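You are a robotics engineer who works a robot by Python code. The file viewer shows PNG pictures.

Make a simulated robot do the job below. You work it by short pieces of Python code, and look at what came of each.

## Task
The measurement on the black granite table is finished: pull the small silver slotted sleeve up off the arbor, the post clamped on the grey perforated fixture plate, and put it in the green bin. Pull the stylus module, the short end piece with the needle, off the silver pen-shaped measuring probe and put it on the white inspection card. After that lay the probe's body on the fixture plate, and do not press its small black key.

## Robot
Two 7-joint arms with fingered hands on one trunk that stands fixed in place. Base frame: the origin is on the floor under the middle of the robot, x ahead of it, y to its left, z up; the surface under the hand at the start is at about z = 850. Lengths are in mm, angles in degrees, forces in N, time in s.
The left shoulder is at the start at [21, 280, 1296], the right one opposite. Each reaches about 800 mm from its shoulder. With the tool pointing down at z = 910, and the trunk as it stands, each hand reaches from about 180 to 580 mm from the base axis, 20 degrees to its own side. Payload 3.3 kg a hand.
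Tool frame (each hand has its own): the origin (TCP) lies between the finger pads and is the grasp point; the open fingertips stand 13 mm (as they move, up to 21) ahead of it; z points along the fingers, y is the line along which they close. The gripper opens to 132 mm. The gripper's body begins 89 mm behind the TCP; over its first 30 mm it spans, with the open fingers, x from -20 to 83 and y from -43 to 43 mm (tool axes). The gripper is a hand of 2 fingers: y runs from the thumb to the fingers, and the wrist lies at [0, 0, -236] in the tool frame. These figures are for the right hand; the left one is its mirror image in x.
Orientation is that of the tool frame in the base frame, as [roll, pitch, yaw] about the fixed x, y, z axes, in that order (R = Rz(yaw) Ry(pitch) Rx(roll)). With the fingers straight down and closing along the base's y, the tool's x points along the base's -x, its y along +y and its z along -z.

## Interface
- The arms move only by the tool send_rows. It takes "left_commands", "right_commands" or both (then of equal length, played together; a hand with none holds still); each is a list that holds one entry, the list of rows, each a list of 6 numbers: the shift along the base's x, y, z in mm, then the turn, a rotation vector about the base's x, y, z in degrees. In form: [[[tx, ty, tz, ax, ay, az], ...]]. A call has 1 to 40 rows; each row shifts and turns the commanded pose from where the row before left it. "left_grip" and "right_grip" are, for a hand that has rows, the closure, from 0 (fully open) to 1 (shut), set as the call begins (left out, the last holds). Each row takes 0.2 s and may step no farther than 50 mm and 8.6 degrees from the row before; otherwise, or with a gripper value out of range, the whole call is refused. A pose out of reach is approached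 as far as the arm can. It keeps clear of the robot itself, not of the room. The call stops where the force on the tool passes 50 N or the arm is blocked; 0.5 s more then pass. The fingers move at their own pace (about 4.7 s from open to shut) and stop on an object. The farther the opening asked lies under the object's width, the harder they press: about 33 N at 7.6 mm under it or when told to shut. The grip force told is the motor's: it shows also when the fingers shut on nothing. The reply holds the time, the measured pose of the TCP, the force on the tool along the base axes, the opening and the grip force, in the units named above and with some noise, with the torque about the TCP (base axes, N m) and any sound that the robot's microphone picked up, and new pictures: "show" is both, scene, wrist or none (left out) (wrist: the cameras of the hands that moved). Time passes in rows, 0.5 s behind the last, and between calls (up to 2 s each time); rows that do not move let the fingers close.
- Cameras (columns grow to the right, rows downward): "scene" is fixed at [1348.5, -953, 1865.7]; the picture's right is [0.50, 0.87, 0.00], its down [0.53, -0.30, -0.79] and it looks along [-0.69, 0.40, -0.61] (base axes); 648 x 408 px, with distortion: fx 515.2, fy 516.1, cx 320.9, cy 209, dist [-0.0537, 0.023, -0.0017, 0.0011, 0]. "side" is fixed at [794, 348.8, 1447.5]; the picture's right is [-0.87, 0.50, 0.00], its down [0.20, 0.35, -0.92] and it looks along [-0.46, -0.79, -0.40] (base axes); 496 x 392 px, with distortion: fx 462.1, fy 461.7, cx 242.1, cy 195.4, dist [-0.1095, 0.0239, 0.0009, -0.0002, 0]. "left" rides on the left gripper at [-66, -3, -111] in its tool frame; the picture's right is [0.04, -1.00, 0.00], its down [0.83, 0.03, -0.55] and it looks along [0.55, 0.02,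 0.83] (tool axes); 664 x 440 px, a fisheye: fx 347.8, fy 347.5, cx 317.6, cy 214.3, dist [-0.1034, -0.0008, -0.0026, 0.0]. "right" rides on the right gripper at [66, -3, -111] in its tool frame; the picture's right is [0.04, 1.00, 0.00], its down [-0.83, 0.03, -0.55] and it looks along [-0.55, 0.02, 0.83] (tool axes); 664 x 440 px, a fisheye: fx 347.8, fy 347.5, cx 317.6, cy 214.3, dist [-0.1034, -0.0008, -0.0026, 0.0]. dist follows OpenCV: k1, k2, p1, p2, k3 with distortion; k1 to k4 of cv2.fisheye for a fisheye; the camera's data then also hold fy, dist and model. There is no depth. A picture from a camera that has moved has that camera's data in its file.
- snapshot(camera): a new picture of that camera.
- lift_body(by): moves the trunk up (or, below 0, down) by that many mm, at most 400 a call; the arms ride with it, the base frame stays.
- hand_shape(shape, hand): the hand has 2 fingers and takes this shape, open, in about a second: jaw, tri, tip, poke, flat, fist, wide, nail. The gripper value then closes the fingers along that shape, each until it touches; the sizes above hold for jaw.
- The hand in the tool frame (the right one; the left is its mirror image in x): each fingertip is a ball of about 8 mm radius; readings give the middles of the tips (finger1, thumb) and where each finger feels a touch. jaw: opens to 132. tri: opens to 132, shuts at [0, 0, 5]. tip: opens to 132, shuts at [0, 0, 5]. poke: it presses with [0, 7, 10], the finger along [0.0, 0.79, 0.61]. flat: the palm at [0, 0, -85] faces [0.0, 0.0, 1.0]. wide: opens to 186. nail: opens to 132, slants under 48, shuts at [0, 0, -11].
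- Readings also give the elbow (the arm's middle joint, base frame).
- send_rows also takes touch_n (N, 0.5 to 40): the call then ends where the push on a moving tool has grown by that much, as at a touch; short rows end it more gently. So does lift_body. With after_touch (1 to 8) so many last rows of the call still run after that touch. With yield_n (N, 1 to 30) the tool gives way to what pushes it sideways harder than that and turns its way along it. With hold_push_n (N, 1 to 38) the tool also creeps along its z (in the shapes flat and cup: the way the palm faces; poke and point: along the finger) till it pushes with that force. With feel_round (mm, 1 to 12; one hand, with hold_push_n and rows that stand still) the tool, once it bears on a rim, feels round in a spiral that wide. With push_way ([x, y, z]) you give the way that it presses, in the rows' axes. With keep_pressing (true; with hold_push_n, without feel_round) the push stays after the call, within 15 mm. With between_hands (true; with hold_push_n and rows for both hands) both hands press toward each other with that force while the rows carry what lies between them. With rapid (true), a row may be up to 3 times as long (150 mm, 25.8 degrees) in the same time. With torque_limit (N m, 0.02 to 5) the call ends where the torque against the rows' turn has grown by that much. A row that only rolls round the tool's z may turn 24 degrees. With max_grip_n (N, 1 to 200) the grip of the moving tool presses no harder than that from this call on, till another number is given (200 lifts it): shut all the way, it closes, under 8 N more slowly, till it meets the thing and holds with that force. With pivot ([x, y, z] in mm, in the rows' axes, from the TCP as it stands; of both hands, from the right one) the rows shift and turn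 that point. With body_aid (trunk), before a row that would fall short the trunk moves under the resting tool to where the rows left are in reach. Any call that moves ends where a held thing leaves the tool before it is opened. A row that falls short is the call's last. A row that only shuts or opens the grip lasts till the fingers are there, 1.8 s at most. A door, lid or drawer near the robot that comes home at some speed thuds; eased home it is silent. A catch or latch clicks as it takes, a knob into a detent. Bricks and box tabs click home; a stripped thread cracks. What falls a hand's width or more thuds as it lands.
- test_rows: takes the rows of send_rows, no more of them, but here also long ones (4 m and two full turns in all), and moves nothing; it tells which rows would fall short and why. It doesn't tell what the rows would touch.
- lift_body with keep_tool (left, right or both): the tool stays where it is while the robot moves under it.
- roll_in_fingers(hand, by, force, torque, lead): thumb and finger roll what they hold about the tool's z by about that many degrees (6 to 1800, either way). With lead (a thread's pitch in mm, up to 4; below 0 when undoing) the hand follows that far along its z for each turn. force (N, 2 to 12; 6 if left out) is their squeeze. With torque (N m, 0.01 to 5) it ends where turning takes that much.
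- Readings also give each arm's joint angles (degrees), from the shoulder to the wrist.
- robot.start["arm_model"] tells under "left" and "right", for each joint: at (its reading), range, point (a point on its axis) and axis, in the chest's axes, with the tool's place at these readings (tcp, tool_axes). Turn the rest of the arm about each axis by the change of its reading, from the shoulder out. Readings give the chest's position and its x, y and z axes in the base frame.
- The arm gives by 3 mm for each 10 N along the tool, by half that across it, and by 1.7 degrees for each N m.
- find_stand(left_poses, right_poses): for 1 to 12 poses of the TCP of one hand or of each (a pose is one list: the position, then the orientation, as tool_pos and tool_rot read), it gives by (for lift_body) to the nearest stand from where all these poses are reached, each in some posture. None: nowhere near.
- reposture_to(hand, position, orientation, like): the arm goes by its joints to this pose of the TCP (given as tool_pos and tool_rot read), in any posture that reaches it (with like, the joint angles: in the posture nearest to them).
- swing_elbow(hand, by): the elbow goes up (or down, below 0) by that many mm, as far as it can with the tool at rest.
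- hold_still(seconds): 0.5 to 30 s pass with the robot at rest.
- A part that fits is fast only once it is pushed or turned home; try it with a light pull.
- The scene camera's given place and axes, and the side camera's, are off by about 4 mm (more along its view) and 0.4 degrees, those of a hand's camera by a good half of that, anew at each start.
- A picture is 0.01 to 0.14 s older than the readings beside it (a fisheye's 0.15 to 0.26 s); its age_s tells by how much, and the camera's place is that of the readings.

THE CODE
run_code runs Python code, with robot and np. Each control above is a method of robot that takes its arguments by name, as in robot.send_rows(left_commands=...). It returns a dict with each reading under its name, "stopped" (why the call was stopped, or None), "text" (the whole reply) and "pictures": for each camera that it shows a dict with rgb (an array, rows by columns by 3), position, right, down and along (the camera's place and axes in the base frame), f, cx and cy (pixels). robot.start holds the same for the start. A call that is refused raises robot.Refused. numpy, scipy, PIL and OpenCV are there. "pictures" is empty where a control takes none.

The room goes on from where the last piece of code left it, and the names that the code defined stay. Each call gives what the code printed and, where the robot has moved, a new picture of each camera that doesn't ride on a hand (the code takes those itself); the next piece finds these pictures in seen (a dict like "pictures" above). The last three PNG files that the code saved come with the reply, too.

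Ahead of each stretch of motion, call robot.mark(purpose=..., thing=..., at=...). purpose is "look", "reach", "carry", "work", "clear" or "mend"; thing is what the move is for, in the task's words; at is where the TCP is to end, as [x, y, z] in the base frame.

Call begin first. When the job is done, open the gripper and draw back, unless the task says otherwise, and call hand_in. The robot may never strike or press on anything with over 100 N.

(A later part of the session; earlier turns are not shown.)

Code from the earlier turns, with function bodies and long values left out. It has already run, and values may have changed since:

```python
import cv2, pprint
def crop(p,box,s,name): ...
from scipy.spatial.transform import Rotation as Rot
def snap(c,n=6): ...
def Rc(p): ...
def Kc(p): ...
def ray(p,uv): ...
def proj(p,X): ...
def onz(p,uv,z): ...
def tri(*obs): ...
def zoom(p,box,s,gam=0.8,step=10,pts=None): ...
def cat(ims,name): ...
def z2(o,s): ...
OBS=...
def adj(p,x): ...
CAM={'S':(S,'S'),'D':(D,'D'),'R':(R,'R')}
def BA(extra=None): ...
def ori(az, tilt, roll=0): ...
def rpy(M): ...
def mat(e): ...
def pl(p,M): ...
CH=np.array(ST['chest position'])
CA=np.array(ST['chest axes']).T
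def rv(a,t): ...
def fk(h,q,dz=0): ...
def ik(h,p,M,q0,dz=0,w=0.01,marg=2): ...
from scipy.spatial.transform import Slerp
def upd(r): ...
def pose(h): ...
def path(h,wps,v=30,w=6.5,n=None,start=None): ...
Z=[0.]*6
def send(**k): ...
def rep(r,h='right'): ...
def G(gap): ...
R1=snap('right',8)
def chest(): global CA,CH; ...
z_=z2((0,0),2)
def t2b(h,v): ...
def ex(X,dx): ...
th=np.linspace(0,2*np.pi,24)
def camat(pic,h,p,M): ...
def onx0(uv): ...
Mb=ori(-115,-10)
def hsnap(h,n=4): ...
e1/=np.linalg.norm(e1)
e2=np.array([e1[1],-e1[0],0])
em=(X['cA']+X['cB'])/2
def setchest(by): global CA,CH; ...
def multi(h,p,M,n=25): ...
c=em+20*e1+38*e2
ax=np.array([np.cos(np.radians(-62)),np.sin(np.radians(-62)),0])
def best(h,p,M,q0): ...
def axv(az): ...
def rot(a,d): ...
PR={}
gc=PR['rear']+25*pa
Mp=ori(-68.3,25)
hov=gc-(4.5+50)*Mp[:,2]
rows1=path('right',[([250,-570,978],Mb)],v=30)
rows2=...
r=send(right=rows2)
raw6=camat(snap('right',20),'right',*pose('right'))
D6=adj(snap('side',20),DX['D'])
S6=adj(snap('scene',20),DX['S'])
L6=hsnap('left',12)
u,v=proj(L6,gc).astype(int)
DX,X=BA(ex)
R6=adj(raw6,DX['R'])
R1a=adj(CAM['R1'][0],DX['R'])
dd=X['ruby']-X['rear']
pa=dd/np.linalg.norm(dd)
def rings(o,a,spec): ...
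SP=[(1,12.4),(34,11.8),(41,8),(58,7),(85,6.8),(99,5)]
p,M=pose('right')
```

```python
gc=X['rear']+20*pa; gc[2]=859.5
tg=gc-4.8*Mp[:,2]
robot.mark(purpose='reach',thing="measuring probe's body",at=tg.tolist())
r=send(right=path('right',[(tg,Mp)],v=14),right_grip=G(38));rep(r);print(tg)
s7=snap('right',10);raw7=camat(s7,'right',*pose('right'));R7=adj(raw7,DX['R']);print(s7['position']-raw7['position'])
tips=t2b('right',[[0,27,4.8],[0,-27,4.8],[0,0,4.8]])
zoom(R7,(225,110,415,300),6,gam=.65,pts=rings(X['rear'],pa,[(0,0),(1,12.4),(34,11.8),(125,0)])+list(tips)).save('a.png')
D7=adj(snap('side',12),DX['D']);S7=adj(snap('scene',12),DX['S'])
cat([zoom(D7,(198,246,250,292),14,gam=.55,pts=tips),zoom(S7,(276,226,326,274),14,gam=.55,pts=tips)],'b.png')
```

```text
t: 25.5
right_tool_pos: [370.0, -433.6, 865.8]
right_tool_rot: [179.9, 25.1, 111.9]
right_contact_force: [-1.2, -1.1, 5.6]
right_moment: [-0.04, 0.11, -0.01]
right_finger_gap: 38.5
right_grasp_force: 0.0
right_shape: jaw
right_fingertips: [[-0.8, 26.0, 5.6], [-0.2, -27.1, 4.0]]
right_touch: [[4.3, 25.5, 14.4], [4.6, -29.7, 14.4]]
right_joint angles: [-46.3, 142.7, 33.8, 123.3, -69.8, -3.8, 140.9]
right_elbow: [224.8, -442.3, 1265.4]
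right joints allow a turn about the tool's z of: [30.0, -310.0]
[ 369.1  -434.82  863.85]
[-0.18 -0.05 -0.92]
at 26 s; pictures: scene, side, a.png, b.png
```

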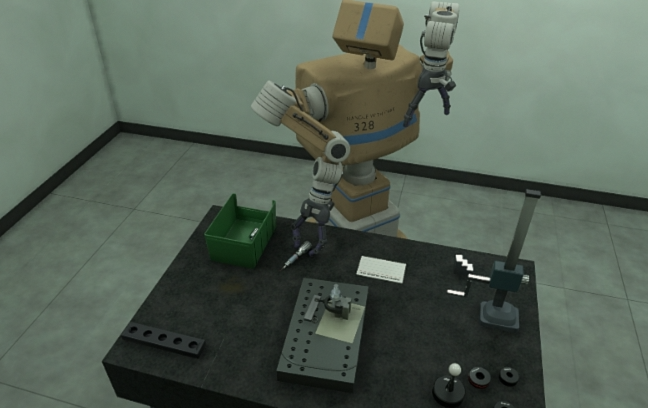

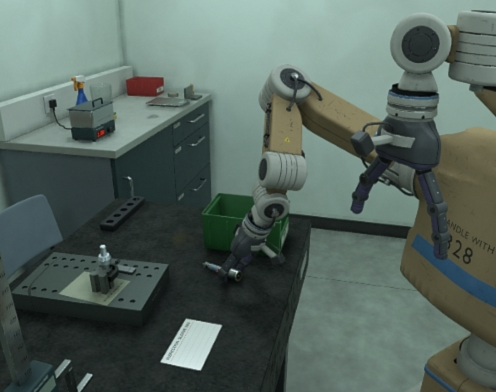

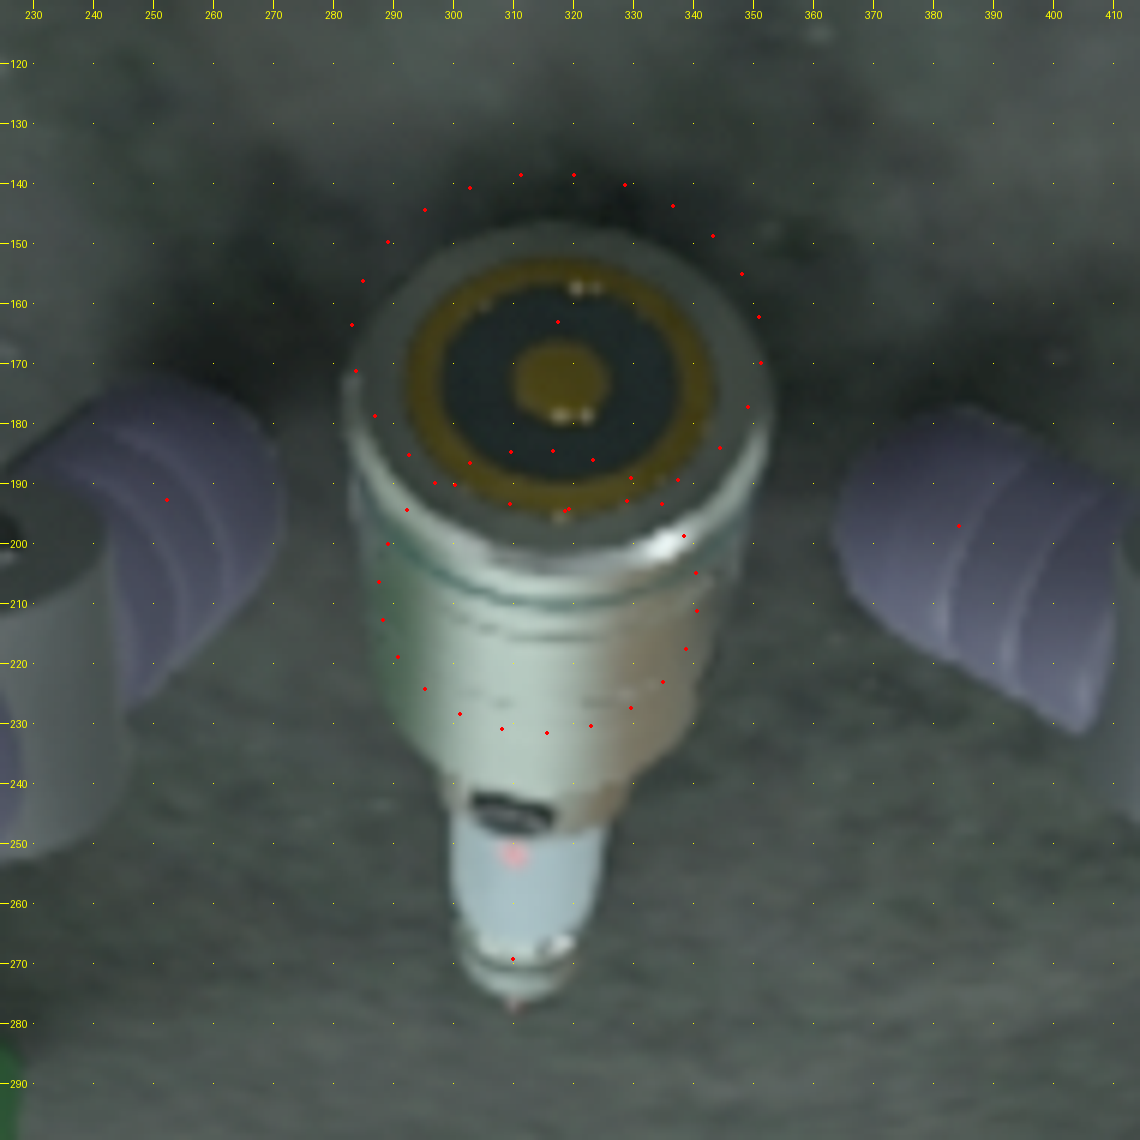

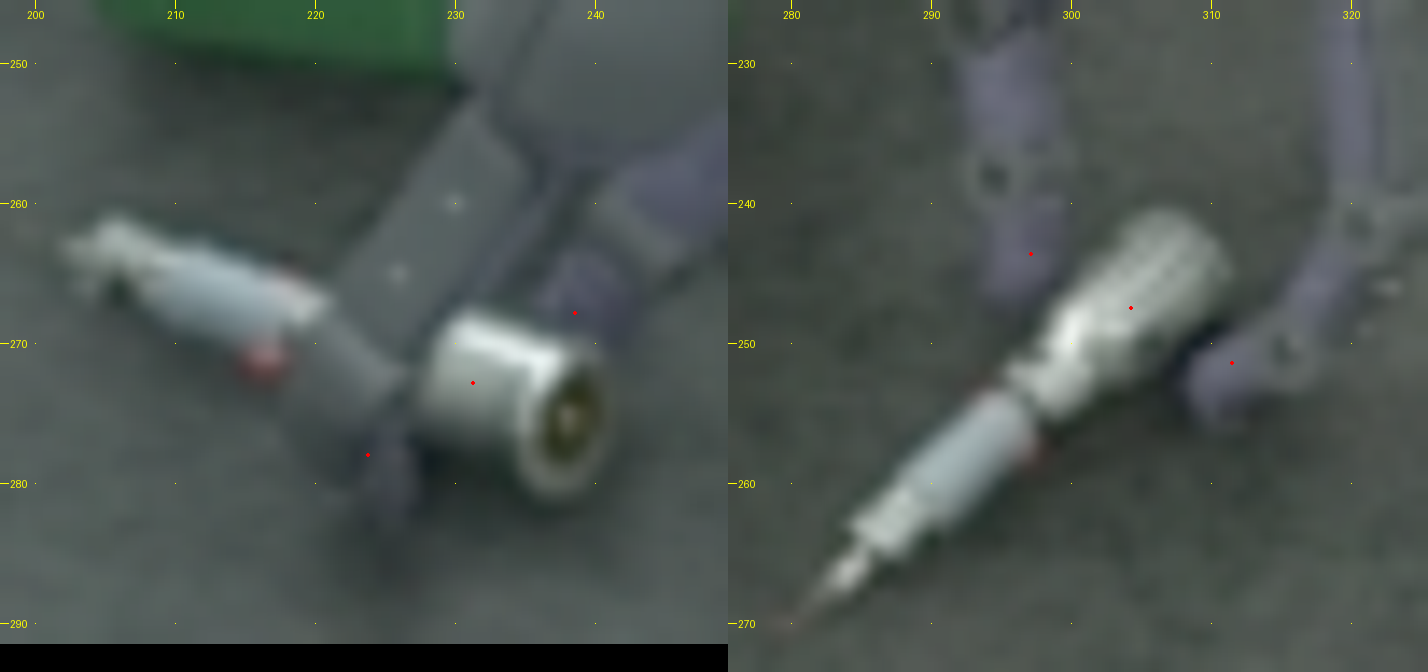

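```python
r=send(right=[[0,0,3.5,0,0,0],Z,Z,Z,Z,Z],right_grip=1,max_grip_n=20);rep(r)
R8=hsnap('right',6)
zoom(R8,(225,110,415,300),6,gam=.65).save('a.png')
```

```text
t: 26.9
right_tool_pos: [369.4, -434.7, 865.9]
right_tool_rot: [179.9, 25.0, 112.1]
right_contact_force: [0.6, -0.3, 0.6]
right_mean force: [0.08, -0.04, 0.03]
right_moment: [0.02, 0.01, -0.01]
right_finger_gap: 21.4
right_grasp_force: 20.2
right_shape: jaw
right_fingertips: [[0.9, 18.4, 4.3], [-0.1, -16.7, 3.9]]
right_touch: [[-0.1, 12.9, 3.7], [0.0, -10.5, 4.1]]
right_joint angles: [-45.9, 142.4, 33.7, 123.5, -69.8, -3.6, 140.7]
right_elbow: [227.9, -446.2, 1264.3]
right joints allow a turn about the tool's z of: [30.0, -310.0]
at 27 s; pictures: scene, side, a.png
```

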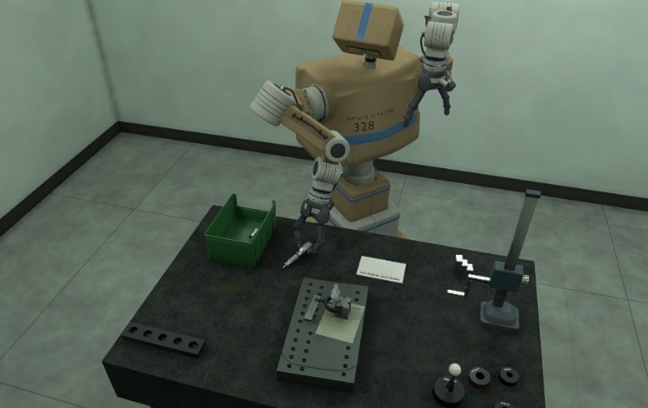

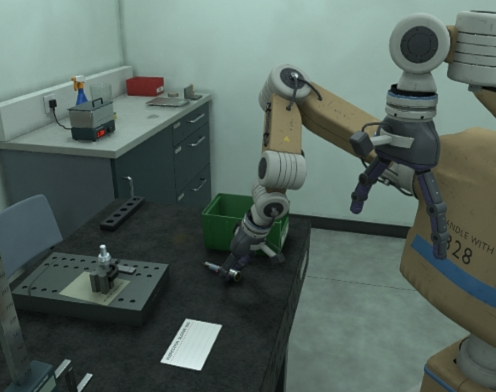

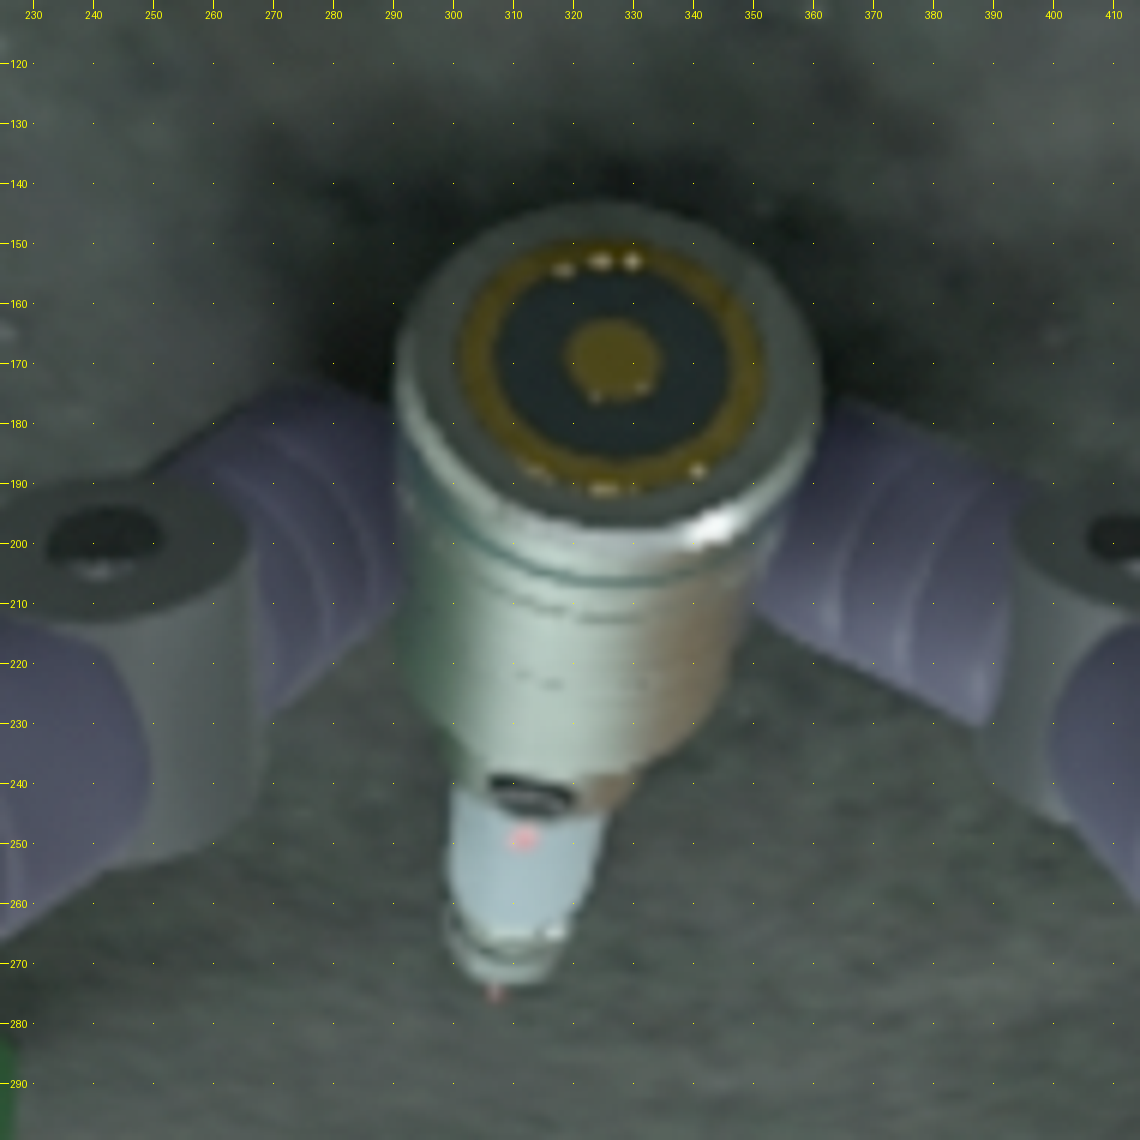

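```python
robot.mark(purpose='carry',thing='measuring probe',at=[372,-430,896])
r=send(right=[[0,0,2,0,0,0],[0,0,5,0,0,0],[1,1,9,0,0,0],[1,2,9,0,0,0],[1,2,5,0,0,0]]);rep(r)
R9=hsnap('right',6)
zoom(R9,(225,110,415,300),6,gam=.65).save('a.png')
D9=adj(snap('side',8),DX['D']);S9=adj(snap('scene',8),DX['S'])
cat([zoom(D9,(195,232,250,282),12,gam=.55),zoom(S9,(272,216,326,270),12,gam=.55)],'b.png')
```

```text
t: 28.3
right_tool_pos: [372.9, -428.6, 896.8]
right_tool_rot: [179.9, 25.0, 112.1]
right_contact_force: [-0.1, 0.0, -0.7]
right_moment: [0.04, 0.0, -0.02]
right_finger_gap: 21.7
right_grasp_force: 20.6
right_shape: jaw
right_fingertips: [[0.9, 18.4, 4.3], [-0.1, -16.7, 3.9]]
right_touch: [[-0.3, 12.9, 4.5], [-0.3, -11.2, 4.0]]
right_joint angles: [-40.9, 143.1, 35.0, 123.5, -71.8, 1.8, 139.5]
right_elbow: [213.0, -441.3, 1284.0]
right joints allow a turn about the tool's z of: [30.0, -310.0]
at 28 s; pictures: scene, side, a.png, b.png
```

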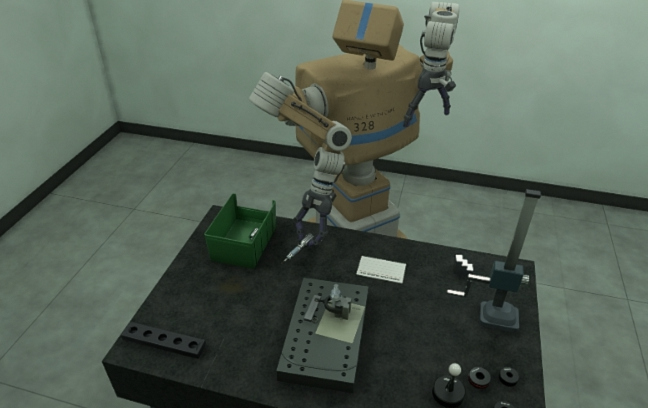

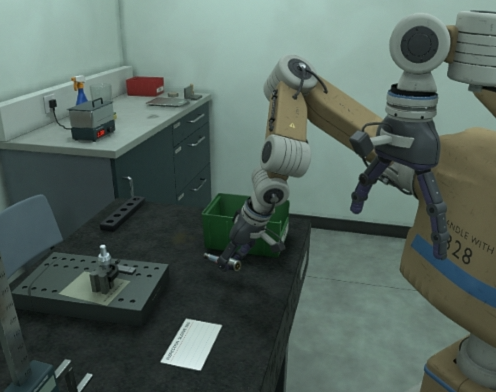

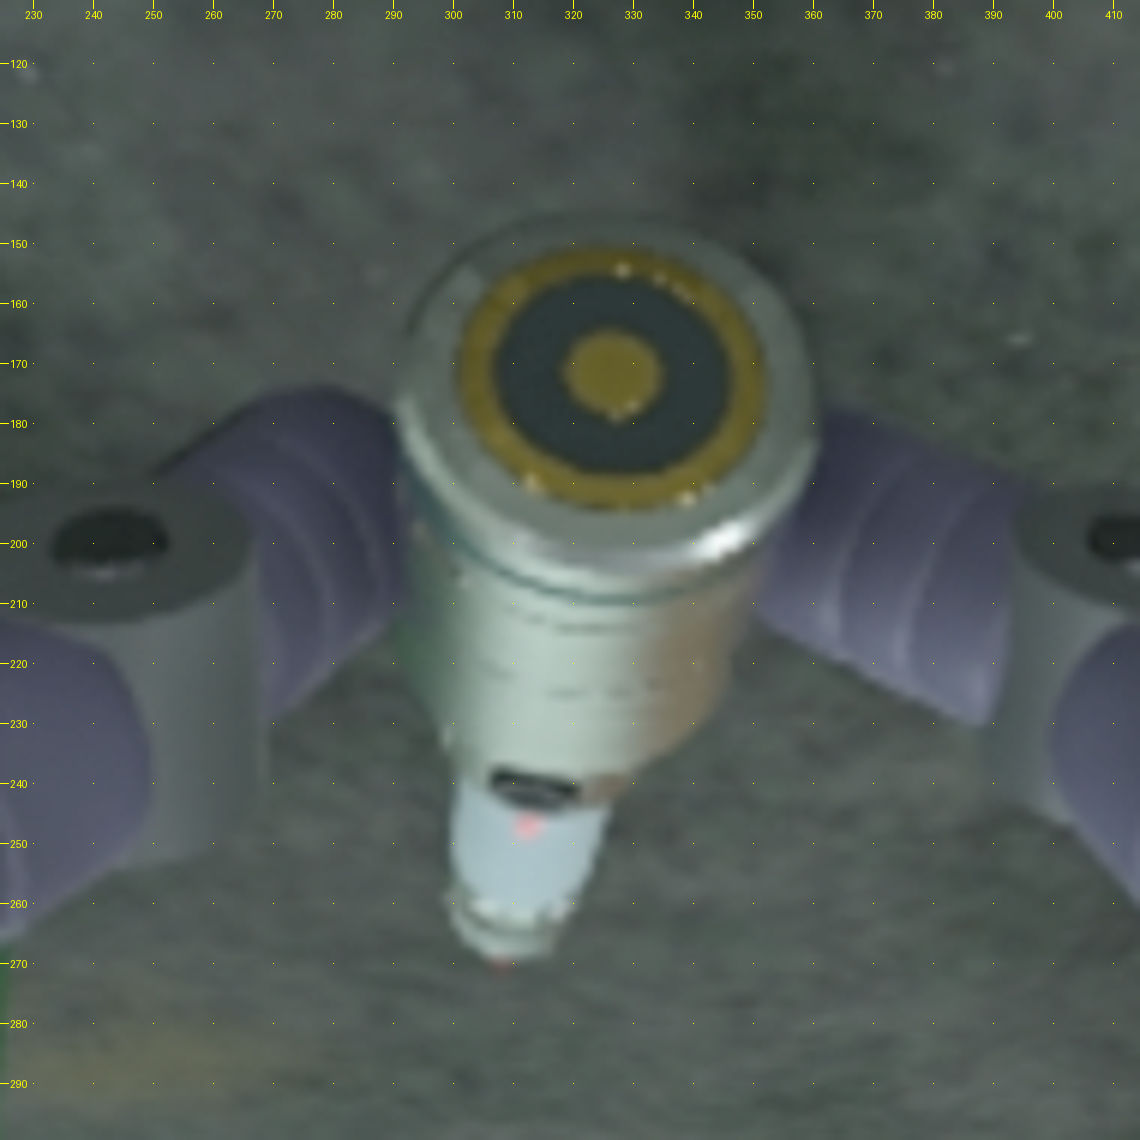

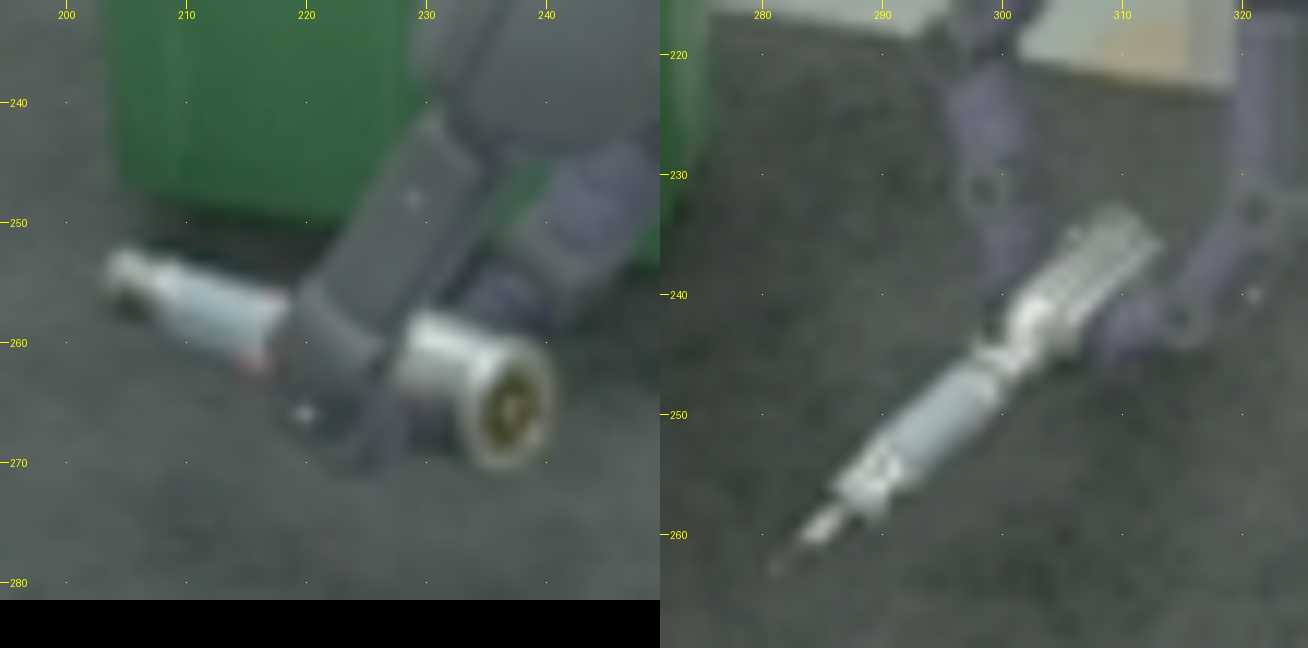

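```python
R10=hsnap('right',6)
cat([zoom(q,(280,135,370,290),5,gam=.65) for q in (R8,R9,R10)],'a.png')
print(robot.snapshot(camera='right')['text'])
chest()
cm=np.r_[(em-5*e1-2*e2)[:2],897]
Mr=rot(ax,45)@ori(118,31); pr=cm+52*ax-4*Mr[:,2]
print(cm,pr,Mr[:,2],rpy(Mr))
Ml1=ori(-62,74)
def wr(p,M): return p-236*M[:,2]
wR=[([420,-395,915],ori(-15,28)),([480,-345,912],rot(axv(-130),15)@ori(50,31)),(pr,Mr)]
for p_,M_ in wR: print(M_[:,2],wr(np.array(p_),M_))
rowsR=path('right',wR,v=25,w=7)
print(len(rowsR),robot.test_rows(right_commands=[rowsR])['text'])
for by in (0,-80,-150):
    setchest(by);print(by,[best('right',np.array(p_),M_,q)[0] for (p_,M_),q in zip([pose('right')]+wR,[[-45,138,32,110,-60,0,j] for j in (140,70,0,-70)])])
chest()
```

```text
taken
[ 505.38 -257.44  897.  ] [ 528.62 -306.31  899.42] [ 0.29  0.74 -0.61] [-130.6    21.36  -38.98]
[ 0.45 -0.12 -0.88] [ 312.98 -366.32 1123.38]
[ 0.5   0.25 -0.83] [ 361.76 -404.46 1107.4 ]
[ 0.29  0.74 -0.61] [ 459.39 -480.78 1042.47]
30 every row is in reach
right fingertips at the last pose, as now bent (base frame): [[518.0, -311.0, 885.0], [540.0, -299.0, 909.0]]
0 [6.9, 17.4, 25.0, 1.8]
-80 [4.5, 17.6, 28.4, 16.2]
-150 [0.8, 13.5, 23.4, 20.0]
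at 28 s; pictures: scene, side, a.png
```

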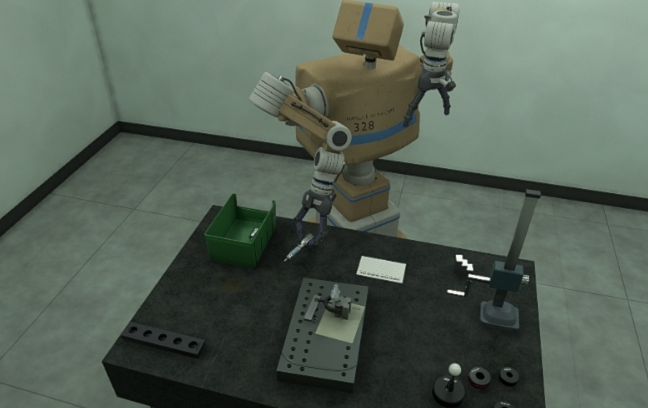

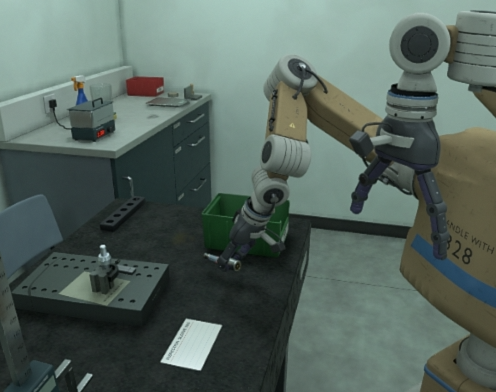

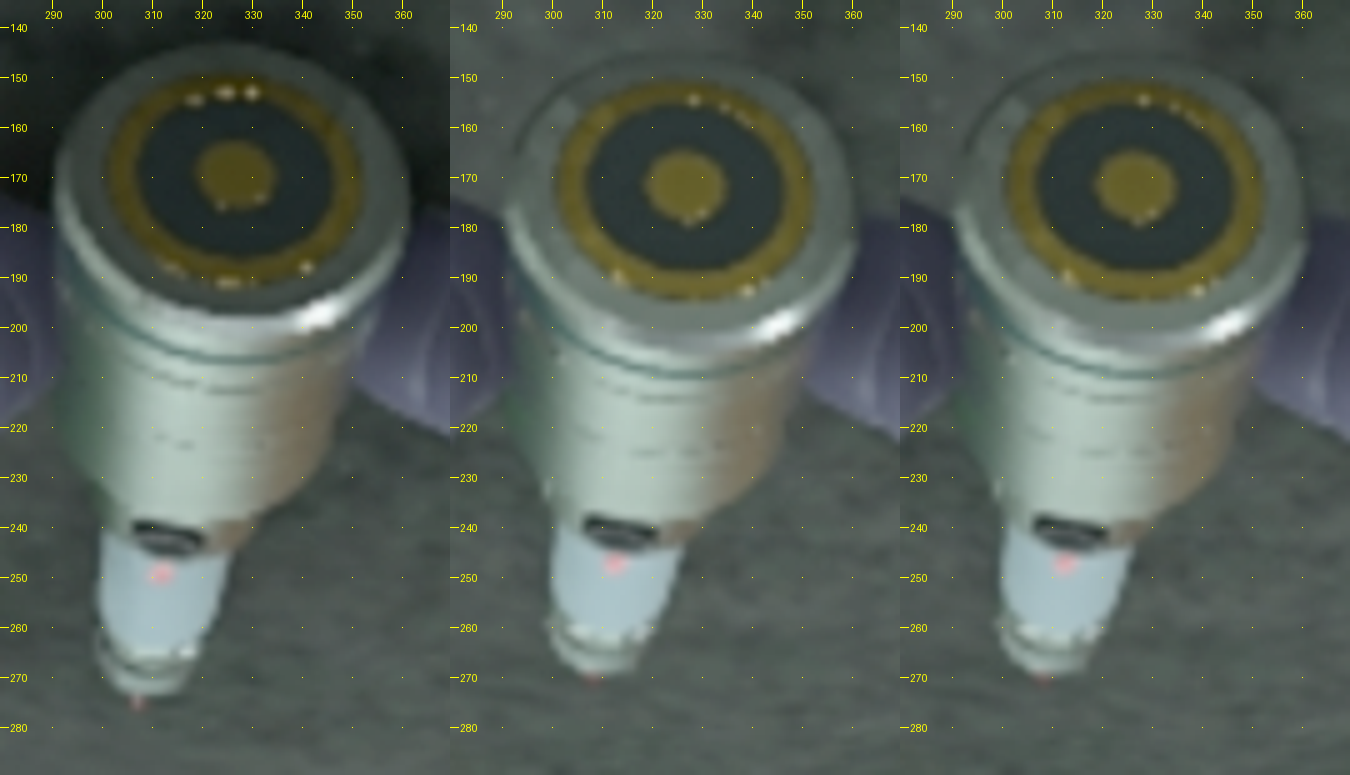

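```python
cm[2]=902; pr=cm+52*ax-4*Mr[:,2]
wR=[([420,-395,917],ori(-15,29)),([480,-345,915],rot(axv(-130),15)@ori(50,31)),(pr,Mr)]
rowsR=path('right',wR,v=25,w=7.5)
BY=-170
plL=cm-80*ax+[0,0,12-BY]
pL,ML=pose('left')
Mmid=Slerp([0,1],Rot.from_matrix([ML,Ml1]))(0.5).as_matrix()
pmid=(wr(pL,ML)+wr(plL,Ml1))/2+236*Mmid[:,2]
rowsL=path('left',[(pmid,Mmid),(plL,Ml1)],n=len(rowsR))
print(pmid,plL,len(rowsR))
print(robot.test_rows(right_commands=[rowsR],left_commands=[rowsL])['text'])
# the left's later way, as seen from the present trunk height
print(robot.test_rows(left_commands=[rowsL+[list(cm-4*Ml1[:,2]+[-8,0,-BY+20]-plL)+[0,0,0],list(c-cm)+[0,0,0]]])['text'])
print(np.abs(np.array(rowsR)).max(0),np.linalg.norm(np.array(rowsR)[:,3:],axis=1).max())
```

```text
[ 457.55 -104.94 1091.57] [ 467.83 -186.8  1084.  ] 28
every row is in reach
left fingertips at the last pose, as now bent (base frame): [[534.0, -154.0, 1082.0], [402.0, -224.0, 1082.0]]
right fingertips at the last pose, as now bent (base frame): [[518.0, -311.0, 890.0], [540.0, -300.0, 914.0]]
left hand would fall short: row 30 (row 30: the arm would meet the robot's body; short by 11.0 mm and 0.0 degrees; another posture of the arm reaches the last pose; with body_aid the robot looks for a place from which the rows are in reach)
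left fingertips at the last pose, as now bent (base frame): [[608.0, -232.0, 1047.0], [476.0, -301.0, 1047.0]]
[7.01 5.93 4.04 1.61 3.2  7.42] 7.438028468034179
at 28 s; pictures: scene, side
```

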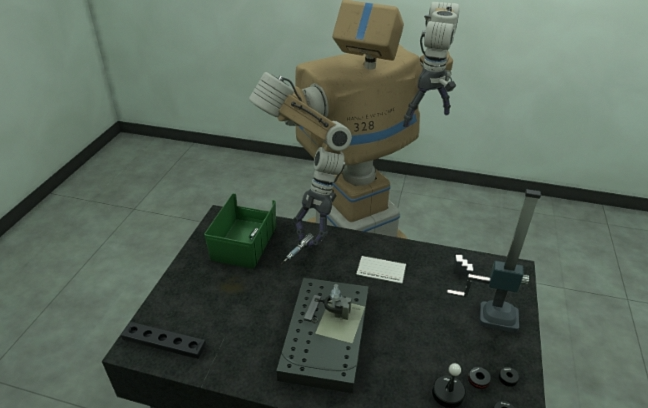

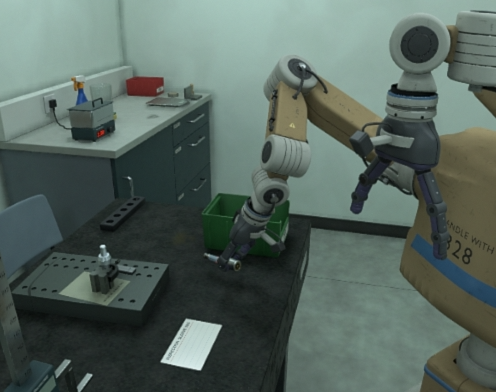

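```python
import re
def short(txt):
    m=re.findall(r'short by ([\d.]+) mm and ([\d.]+)',txt); return (m[-1],'B' if 'body' in txt.split(';')[0] else '') if m else 0
def rowto(p0,M0,p1,M1): return [float(x) for x in np.r_[p1-p0,np.degrees(Rot.from_matrix(M1@M0.T).as_rotvec())]]
for by in (-170,-210):
  chest();C0,A0=CH.copy(),CA.copy();setchest(by);C1,A1=CH.copy(),CA.copy();chest()
  def eq(p,M): return C0+A0@A1.T@(p-C1),A0@A1.T@M
  for tl in (73,77):
    for az in (-55,-62,-70,-78):
        out=[]
        for s in (0,15,30):
            Mq=ori(az,tl);cc=np.r_[(em+s*e1+50*e2)[:2],859]
            a=eq(cm-4*Ml1[:,2],Ml1);b=eq(cc-4*Mq[:,2],Mq)
            rr=rowto(*a,*b)
            out.append(short(robot.test_rows(left_commands=[rowsL+[rowto(plL,Ml1,*a)]+[[v/4 for v in rr]]*4])['text']))
        print(by,tl,az,out)
```

```text
-170 73 -55 [(('15.0', '2.0'), 'B'), (('7.0', '1.0'), 'B'), (('7.0', '1.0'), 'B')]
-170 73 -62 [(('15.0', '0.0'), 'B'), (('18.0', '0.0'), 'B'), (('10.0', '0.0'), 'B')]
-170 73 -70 [(('4.0', '0.0'), 'B'), (('16.0', '2.0'), 'B'), (('10.0', '1.0'), 'B')]
-170 73 -78 [(('4.0', '1.0'), 'B'), (('18.0', '4.0'), 'B'), (('18.0', '4.0'), 'B')]
-170 77 -55 [(('7.0', '1.0'), 'B'), (('7.0', '1.0'), 'B'), (('18.0', '2.0'), 'B')]
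-170 77 -62 [(('17.0', '1.0'), 'B'), (('9.0', '0.0'), 'B'), (('20.0', '1.0'), 'B')]
-170 77 -70 [(('15.0', '2.0'), 'B'), (('8.0', '1.0'), 'B'), (('4.0', '0.0'), 'B')]
-170 77 -78 [(('17.0', '4.0'), 'B'), (('16.0', '4.0'), 'B'), (('10.0', '2.0'), 'B')]
-210 73 -55 [(('7.0', '1.0'), 'B'), (('10.0', '1.0'), 'B'), (('19.0', '2.0'), 'B')]
-210 73 -62 [(('9.0', '0.0'), 'B'), (('17.0', '0.0'), 'B'), (('10.0', '0.0'), 'B')]
-210 73 -70 [(('7.0', '1.0'), 'B'), (('18.0', '2.0'), 'B'), (('17.0', '2.0'), 'B')]
-210 73 -78 [(('7.0', '2.0'), 'B'), (('7.0', '2.0'), 'B'), (('19.0', '4.0'), 'B')]
-210 77 -55 [(('16.0', '2.0'), 'B'), (('9.0', '1.0'), 'B'), (('10.0', '1.0'), 'B')]
-210 77 -62 [(('9.0', '0.0'), 'B'), (('18.0', '1.0'), 'B'), (('20.0', '1.0'), 'B')]
-210 77 -70 [(('18.0', '2.0'), 'B'), (('9.0', '1.0'), 'B'), (('10.0', '1.0'), 'B')]
-210 77 -78 [(('17.0', '4.0'), 'B'), (('16.0', '4.0'), 'B'), (('9.0', '2.0'), 'B')]
at 28 s; pictures: scene, side
```

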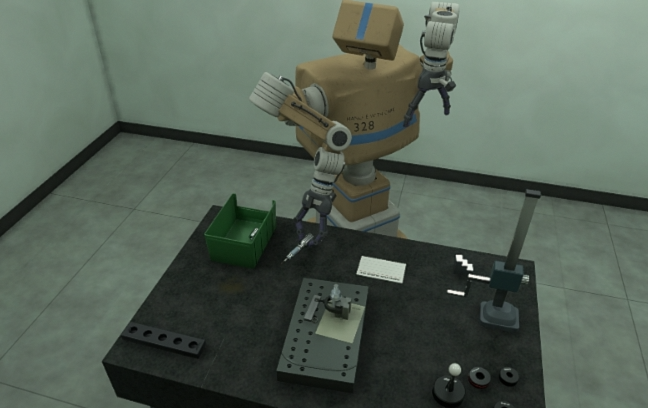

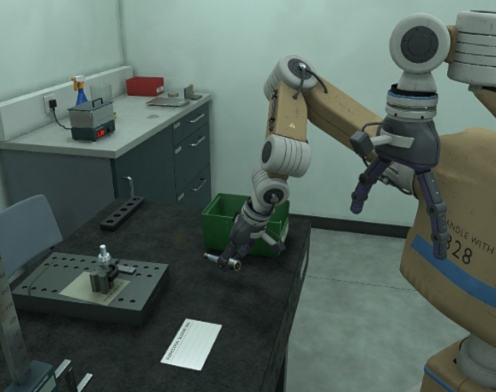

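```python
def reached(txt,h='left'):
    l=[x for x in txt.split('\n') if x.startswith(h+' fingertips')][0]
    return np.mean(eval(l.split('frame):')[1]),0)
for by in (-170,-230):
  chest();C0,A0=CH.copy(),CA.copy();setchest(by);C1,A1=CH.copy(),CA.copy();chest()
  def eq(p,M): return C0+A0@A1.T@(p-C1),A0@A1.T@M
  def ineq(p): return C1+A1@A0.T@(p-C0)
  for tl in (73,77):
    for az in (-55,-62,-70,-78):
        out=[]
        for s in (0,20,40):
            Mq=ori(az,tl);cc=np.r_[(em+s*e1+10*e2)[:2],859]
            a=eq(cc-4*Mq[:,2],Mq);b=eq(cc+50*e2-4*Mq[:,2],Mq)
            rr=rowto(*a,*b)
            txt=robot.test_rows(left_commands=[rowsL+[rowto(plL,Ml1,*a)]+[[v/10 for v in rr]]*10])['text']
            f_=ineq(reached(txt))-em
            m=re.findall(r'\(row (\d+): ([^;]*)',txt)
            out.append((int(f_@e1),int(f_@e2),(10+5*(int(m[0][0])-29),m[0][1][-12:]) if m else None))
        print(by,tl,az,out)
print(txt)
```

```text
-170 73 -55 [(0, 58, (10, "robot's body")), (20, 58, (25, "robot's body")), (40, 58, (35, "robot's body"))]
-170 73 -62 [(0, 58, (25, "robot's body")), (20, 58, (50, "robot's body")), (40, 58, (45, "robot's body"))]
-170 73 -70 [(0, 58, (25, "robot's body")), (20, 58, (35, "robot's body")), (39, 58, (40, "robot's body"))]
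-170 73 -78 [(0, 58, (25, "robot's body")), (20, 58, (25, "robot's body")), (39, 58, (25, "robot's body"))]
-170 77 -55 [(0, 58, (20, "robot's body")), (20, 58, (40, "robot's body")), (40, 58, (45, "robot's body"))]
-170 77 -62 [(0, 58, (30, "robot's body")), (20, 58, (40, "robot's body")), (40, 58, (50, "robot's body"))]
-170 77 -70 [(0, 58, (30, "robot's body")), (20, 58, (40, "robot's body")), (39, 58, (45, "robot's body"))]
-170 77 -78 [(0, 58, (25, "robot's body")), (20, 58, (30, "robot's body")), (39, 58, (30, "robot's body"))]
-230 73 -55 [(0, 59, (10, "robot's body")), (20, 58, (25, "robot's body")), (40, 58, (30, "robot's body"))]
-230 73 -62 [(0, 58, (20, "robot's body")), (20, 58, (25, "robot's body")), (40, 58, (35, "robot's body"))]
-230 73 -70 [(0, 58, (25, "robot's body")), (19, 58, (30, "robot's body")), (40, 58, (40, "robot's body"))]
-230 73 -78 [(0, 58, (20, "robot's body")), (19, 58, (25, "robot's body")), (40, 58, (30, "robot's body"))]
-230 77 -55 [(0, 59, (10, "robot's body")), (20, 58, (35, "robot's body")), (40, 58, (40, "robot's body"))]
-230 77 -62 [(0, 58, (30, "robot's body")), (20, 58, (35, "robot's body")), (40, 58, (45, "robot's body"))]
-230 77 -70 [(0, 58, (30, "robot's body")), (19, 58, (40, "robot's body")), (40, 58, (45, "robot's body"))]
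-230 77 -78 [(0, 58, (25, "robot's body")), (19, 58, (30, "robot's body")), (40, 58, (35, "robot's body"))]
left hand would fall short: row 34, 35, 36, 37, 38, 39 (row 34: the arm would meet the robot's body; short by 7.0 mm and 0.0 degrees; no clear posture reaches the last pose from here; with body_aid the robot looks for a place from which the rows are in reach)
left fingertips at the last pose, as now bent (base frame): [[644.0, -252.0, 1122.0], [498.0, -283.0, 1114.0]]
at 28 s; pictures: scene, side
```

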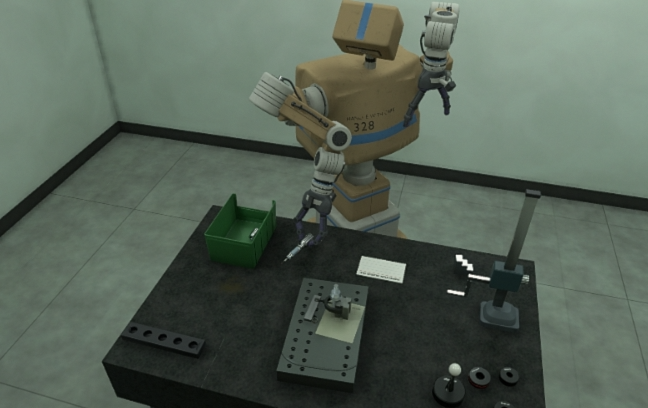

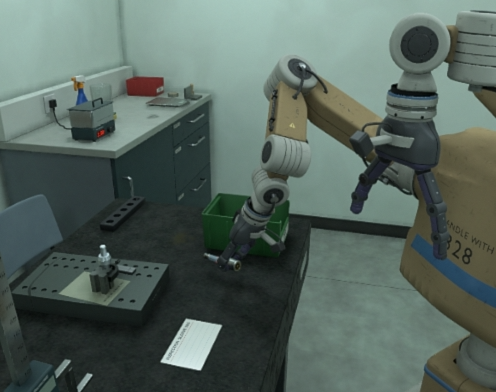

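```python
BY=-160
plL=cm-80*ax+[0,0,12-BY]
pmid=(wr(pL,ML)+wr(plL,Ml1))/2+236*Mmid[:,2]
rowsL=path('left',[(pmid,Mmid),(plL,Ml1)],n=len(rowsR))
txt=robot.test_rows(right_commands=[rowsR],left_commands=[rowsL])['text'];assert 'every row' in txt,txt
robot.mark(purpose='carry',thing='measuring probe',at=pr.tolist())
r=send(right=rowsR,left=rowsL,left_grip=G(38));rep(r,'both')
R11=hsnap('right',4)
zoom(R11,(0,0,664,440),2,step=50).save('a.png')
cat([zoom(q,(270,135,380,300),5,gam=.65) for q in (R10,R11)],'b.png')
```

```text
t: 35.0
left_tool_pos: [467.0, -184.7, 1074.3]
left_tool_rot: [179.4, 74.2, 117.0]
left_contact_force: [0.5, 0.0, -0.5]
left_moment: [-0.01, -0.02, -0.03]
left_finger_gap: 37.5
left_grasp_force: 0.1
left_shape: jaw
left_fingertips: [[0.2, 25.7, 4.5], [0.6, -27.1, 4.9]]
left_joint angles: [126.9, -3.4, -126.3, 95.7, 6.9, -21.4, -138.0]
left_elbow: [278.6, 241.0, 1275.2]
right_tool_pos: [527.6, -307.5, 902.7]
right_tool_rot: [-130.3, 21.7, -39.1]
right_contact_force: [-0.1, -0.5, -1.4]
right_moment: [-0.01, 0.01, -0.02]
right_finger_gap: 21.6
right_grasp_force: 19.7
right_shape: jaw
right_fingertips: [[0.9, 18.4, 4.3], [-0.1, -16.7, 3.9]]
right_touch: [[0.1, 12.8, 4.1], [-0.6, -11.9, 4.0]]
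right_joint angles: [-64.8, 127.9, 34.8, 76.5, 1.9, 47.4, -71.1]
right_elbow: [215.9, -498.4, 1174.4]
left joints allow a turn about the tool's z of: [50.0, -350.0]
right joints allow a turn about the tool's z of: [240.0, -140.0]
at 35 s; pictures: scene, side, a.png, b.png
```

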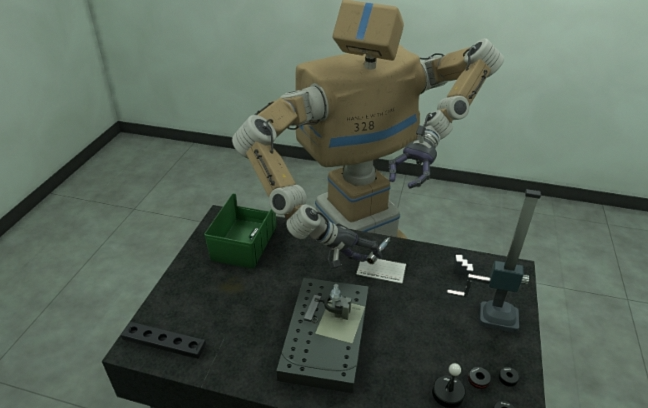

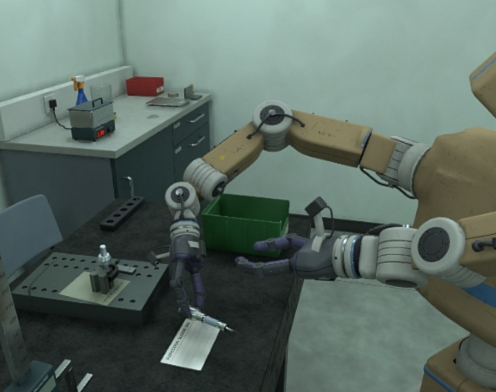

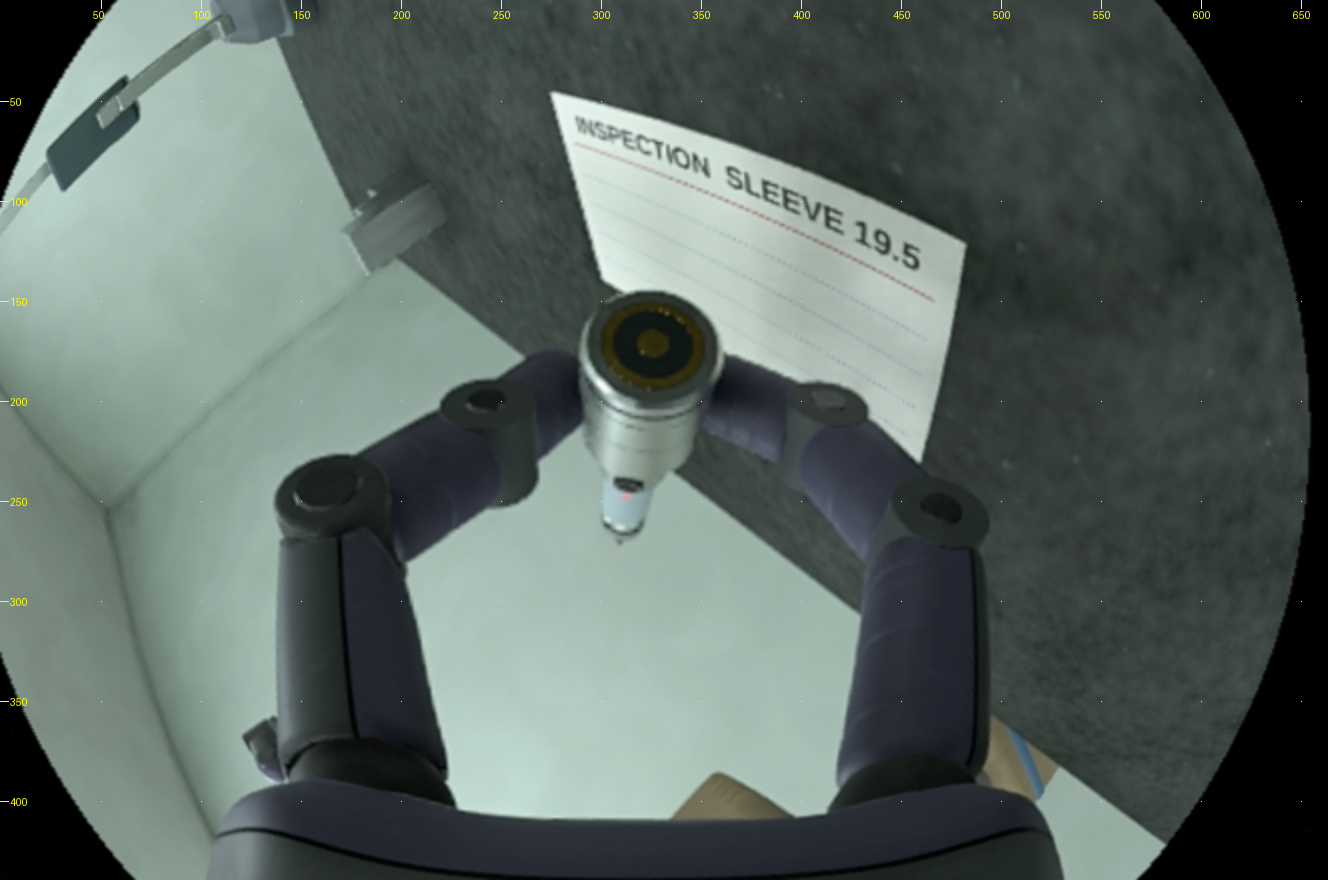

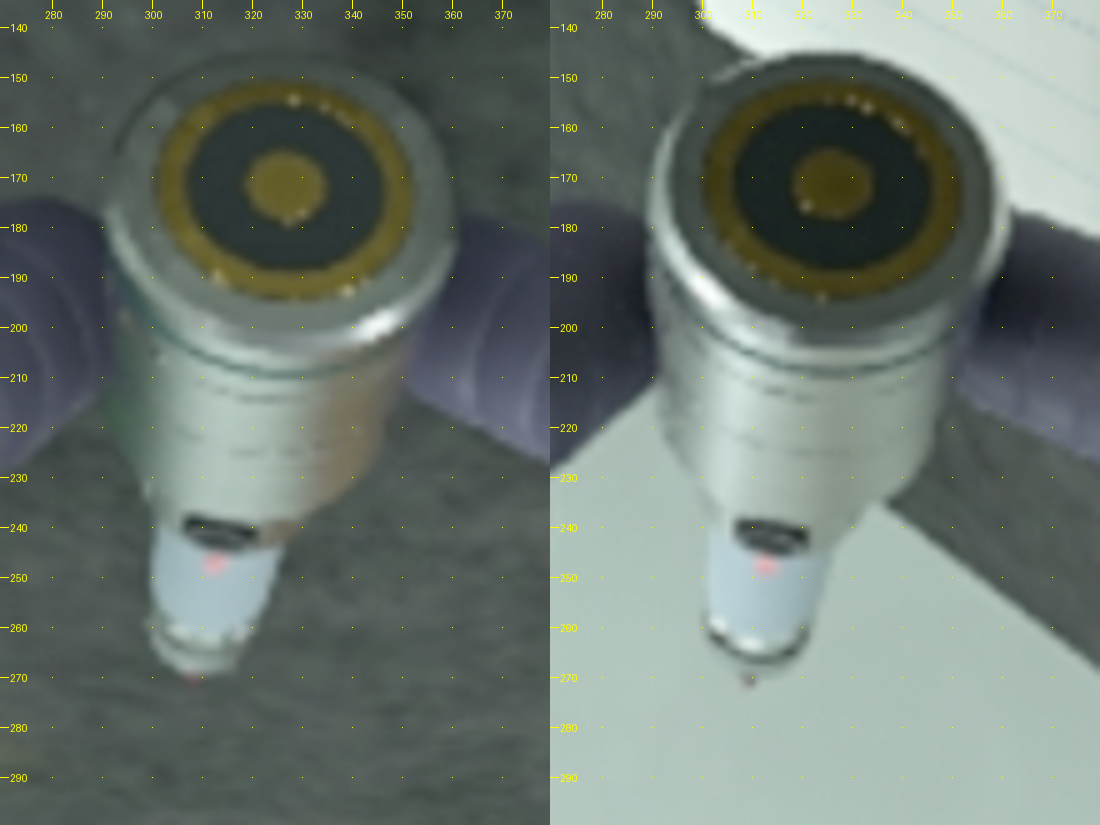

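```python
rawL1=camat(snap('left',8),'left',*pose('left'))
raw11=camat(snap('right',4),'right',*pose('right'))
robot.mark(purpose='reach',thing='stylus module',at=(plL+[0,0,BY]).tolist())
r=upd(robot.lift_body(by=BY,keep_tool='right'));print(r['text']);chest()
rawL2=camat(snap('left',10),'left',*pose('left'))
raw12=camat(snap('right',10),'right',*pose('right'))
D12=snap('side',10);S12=snap('scene',10)
cat([zoom(rawL1,(130,0,500,440),2,step=50),zoom(rawL2,(100,0,540,440),2,step=50)],'a.png')
zoom(raw12,(200,30,520,400),3,step=20,gam=.65).save('b.png')
zoom(D12,(150,270,400,392),6,step=20,gam=.6).save('c.png')
```

```text
t: 38.0
left_tool_pos: [465.5, -185.1, 913.8]
left_tool_rot: [-179.9, 74.0, 118.0]
left_contact_force: [-0.9, -0.2, 0.0]
left_moment: [-0.04, 0.0, -0.02]
left_finger_gap: 37.5
left_grasp_force: 0.0
left_shape: jaw
left_fingertips: [[0.2, 25.7, 4.5], [0.6, -27.1, 4.9]]
left_joint angles: [118.7, 4.3, -104.9, 100.3, -11.0, -25.3, -151.5]
left_elbow: [327.1, 275.7, 1058.8]
right_tool_pos: [528.2, -308.2, 906.2]
right_tool_rot: [-130.3, 21.7, -39.1]
right_contact_force: [0.2, 0.1, -2.0]
right_moment: [-0.01, -0.02, 0.0]
right_finger_gap: 21.6
right_grasp_force: 19.9
right_shape: jaw
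right_fingertips: [[0.9, 18.4, 4.3], [-0.1, -16.7, 3.9]]
right_touch: [[-0.3, 13.2, 4.3], [-0.1, -11.0, 3.4]]
right_joint angles: [-30.9, 127.4, 30.5, 82.0, -11.7, 57.1, -63.7]
right_elbow: [188.1, -502.3, 1092.6]
trunk travel left (down, up): [-247.0, 514.0]
chest position: [34.9, -1.4, 965.5]
chest axes: [[0.9885, 0.0003, -0.151], [0.0, 1.0, 0.002], [0.151, -0.002, 0.9885]]
at 38 s; pictures: scene, side, a.png, b.png, c.png
```

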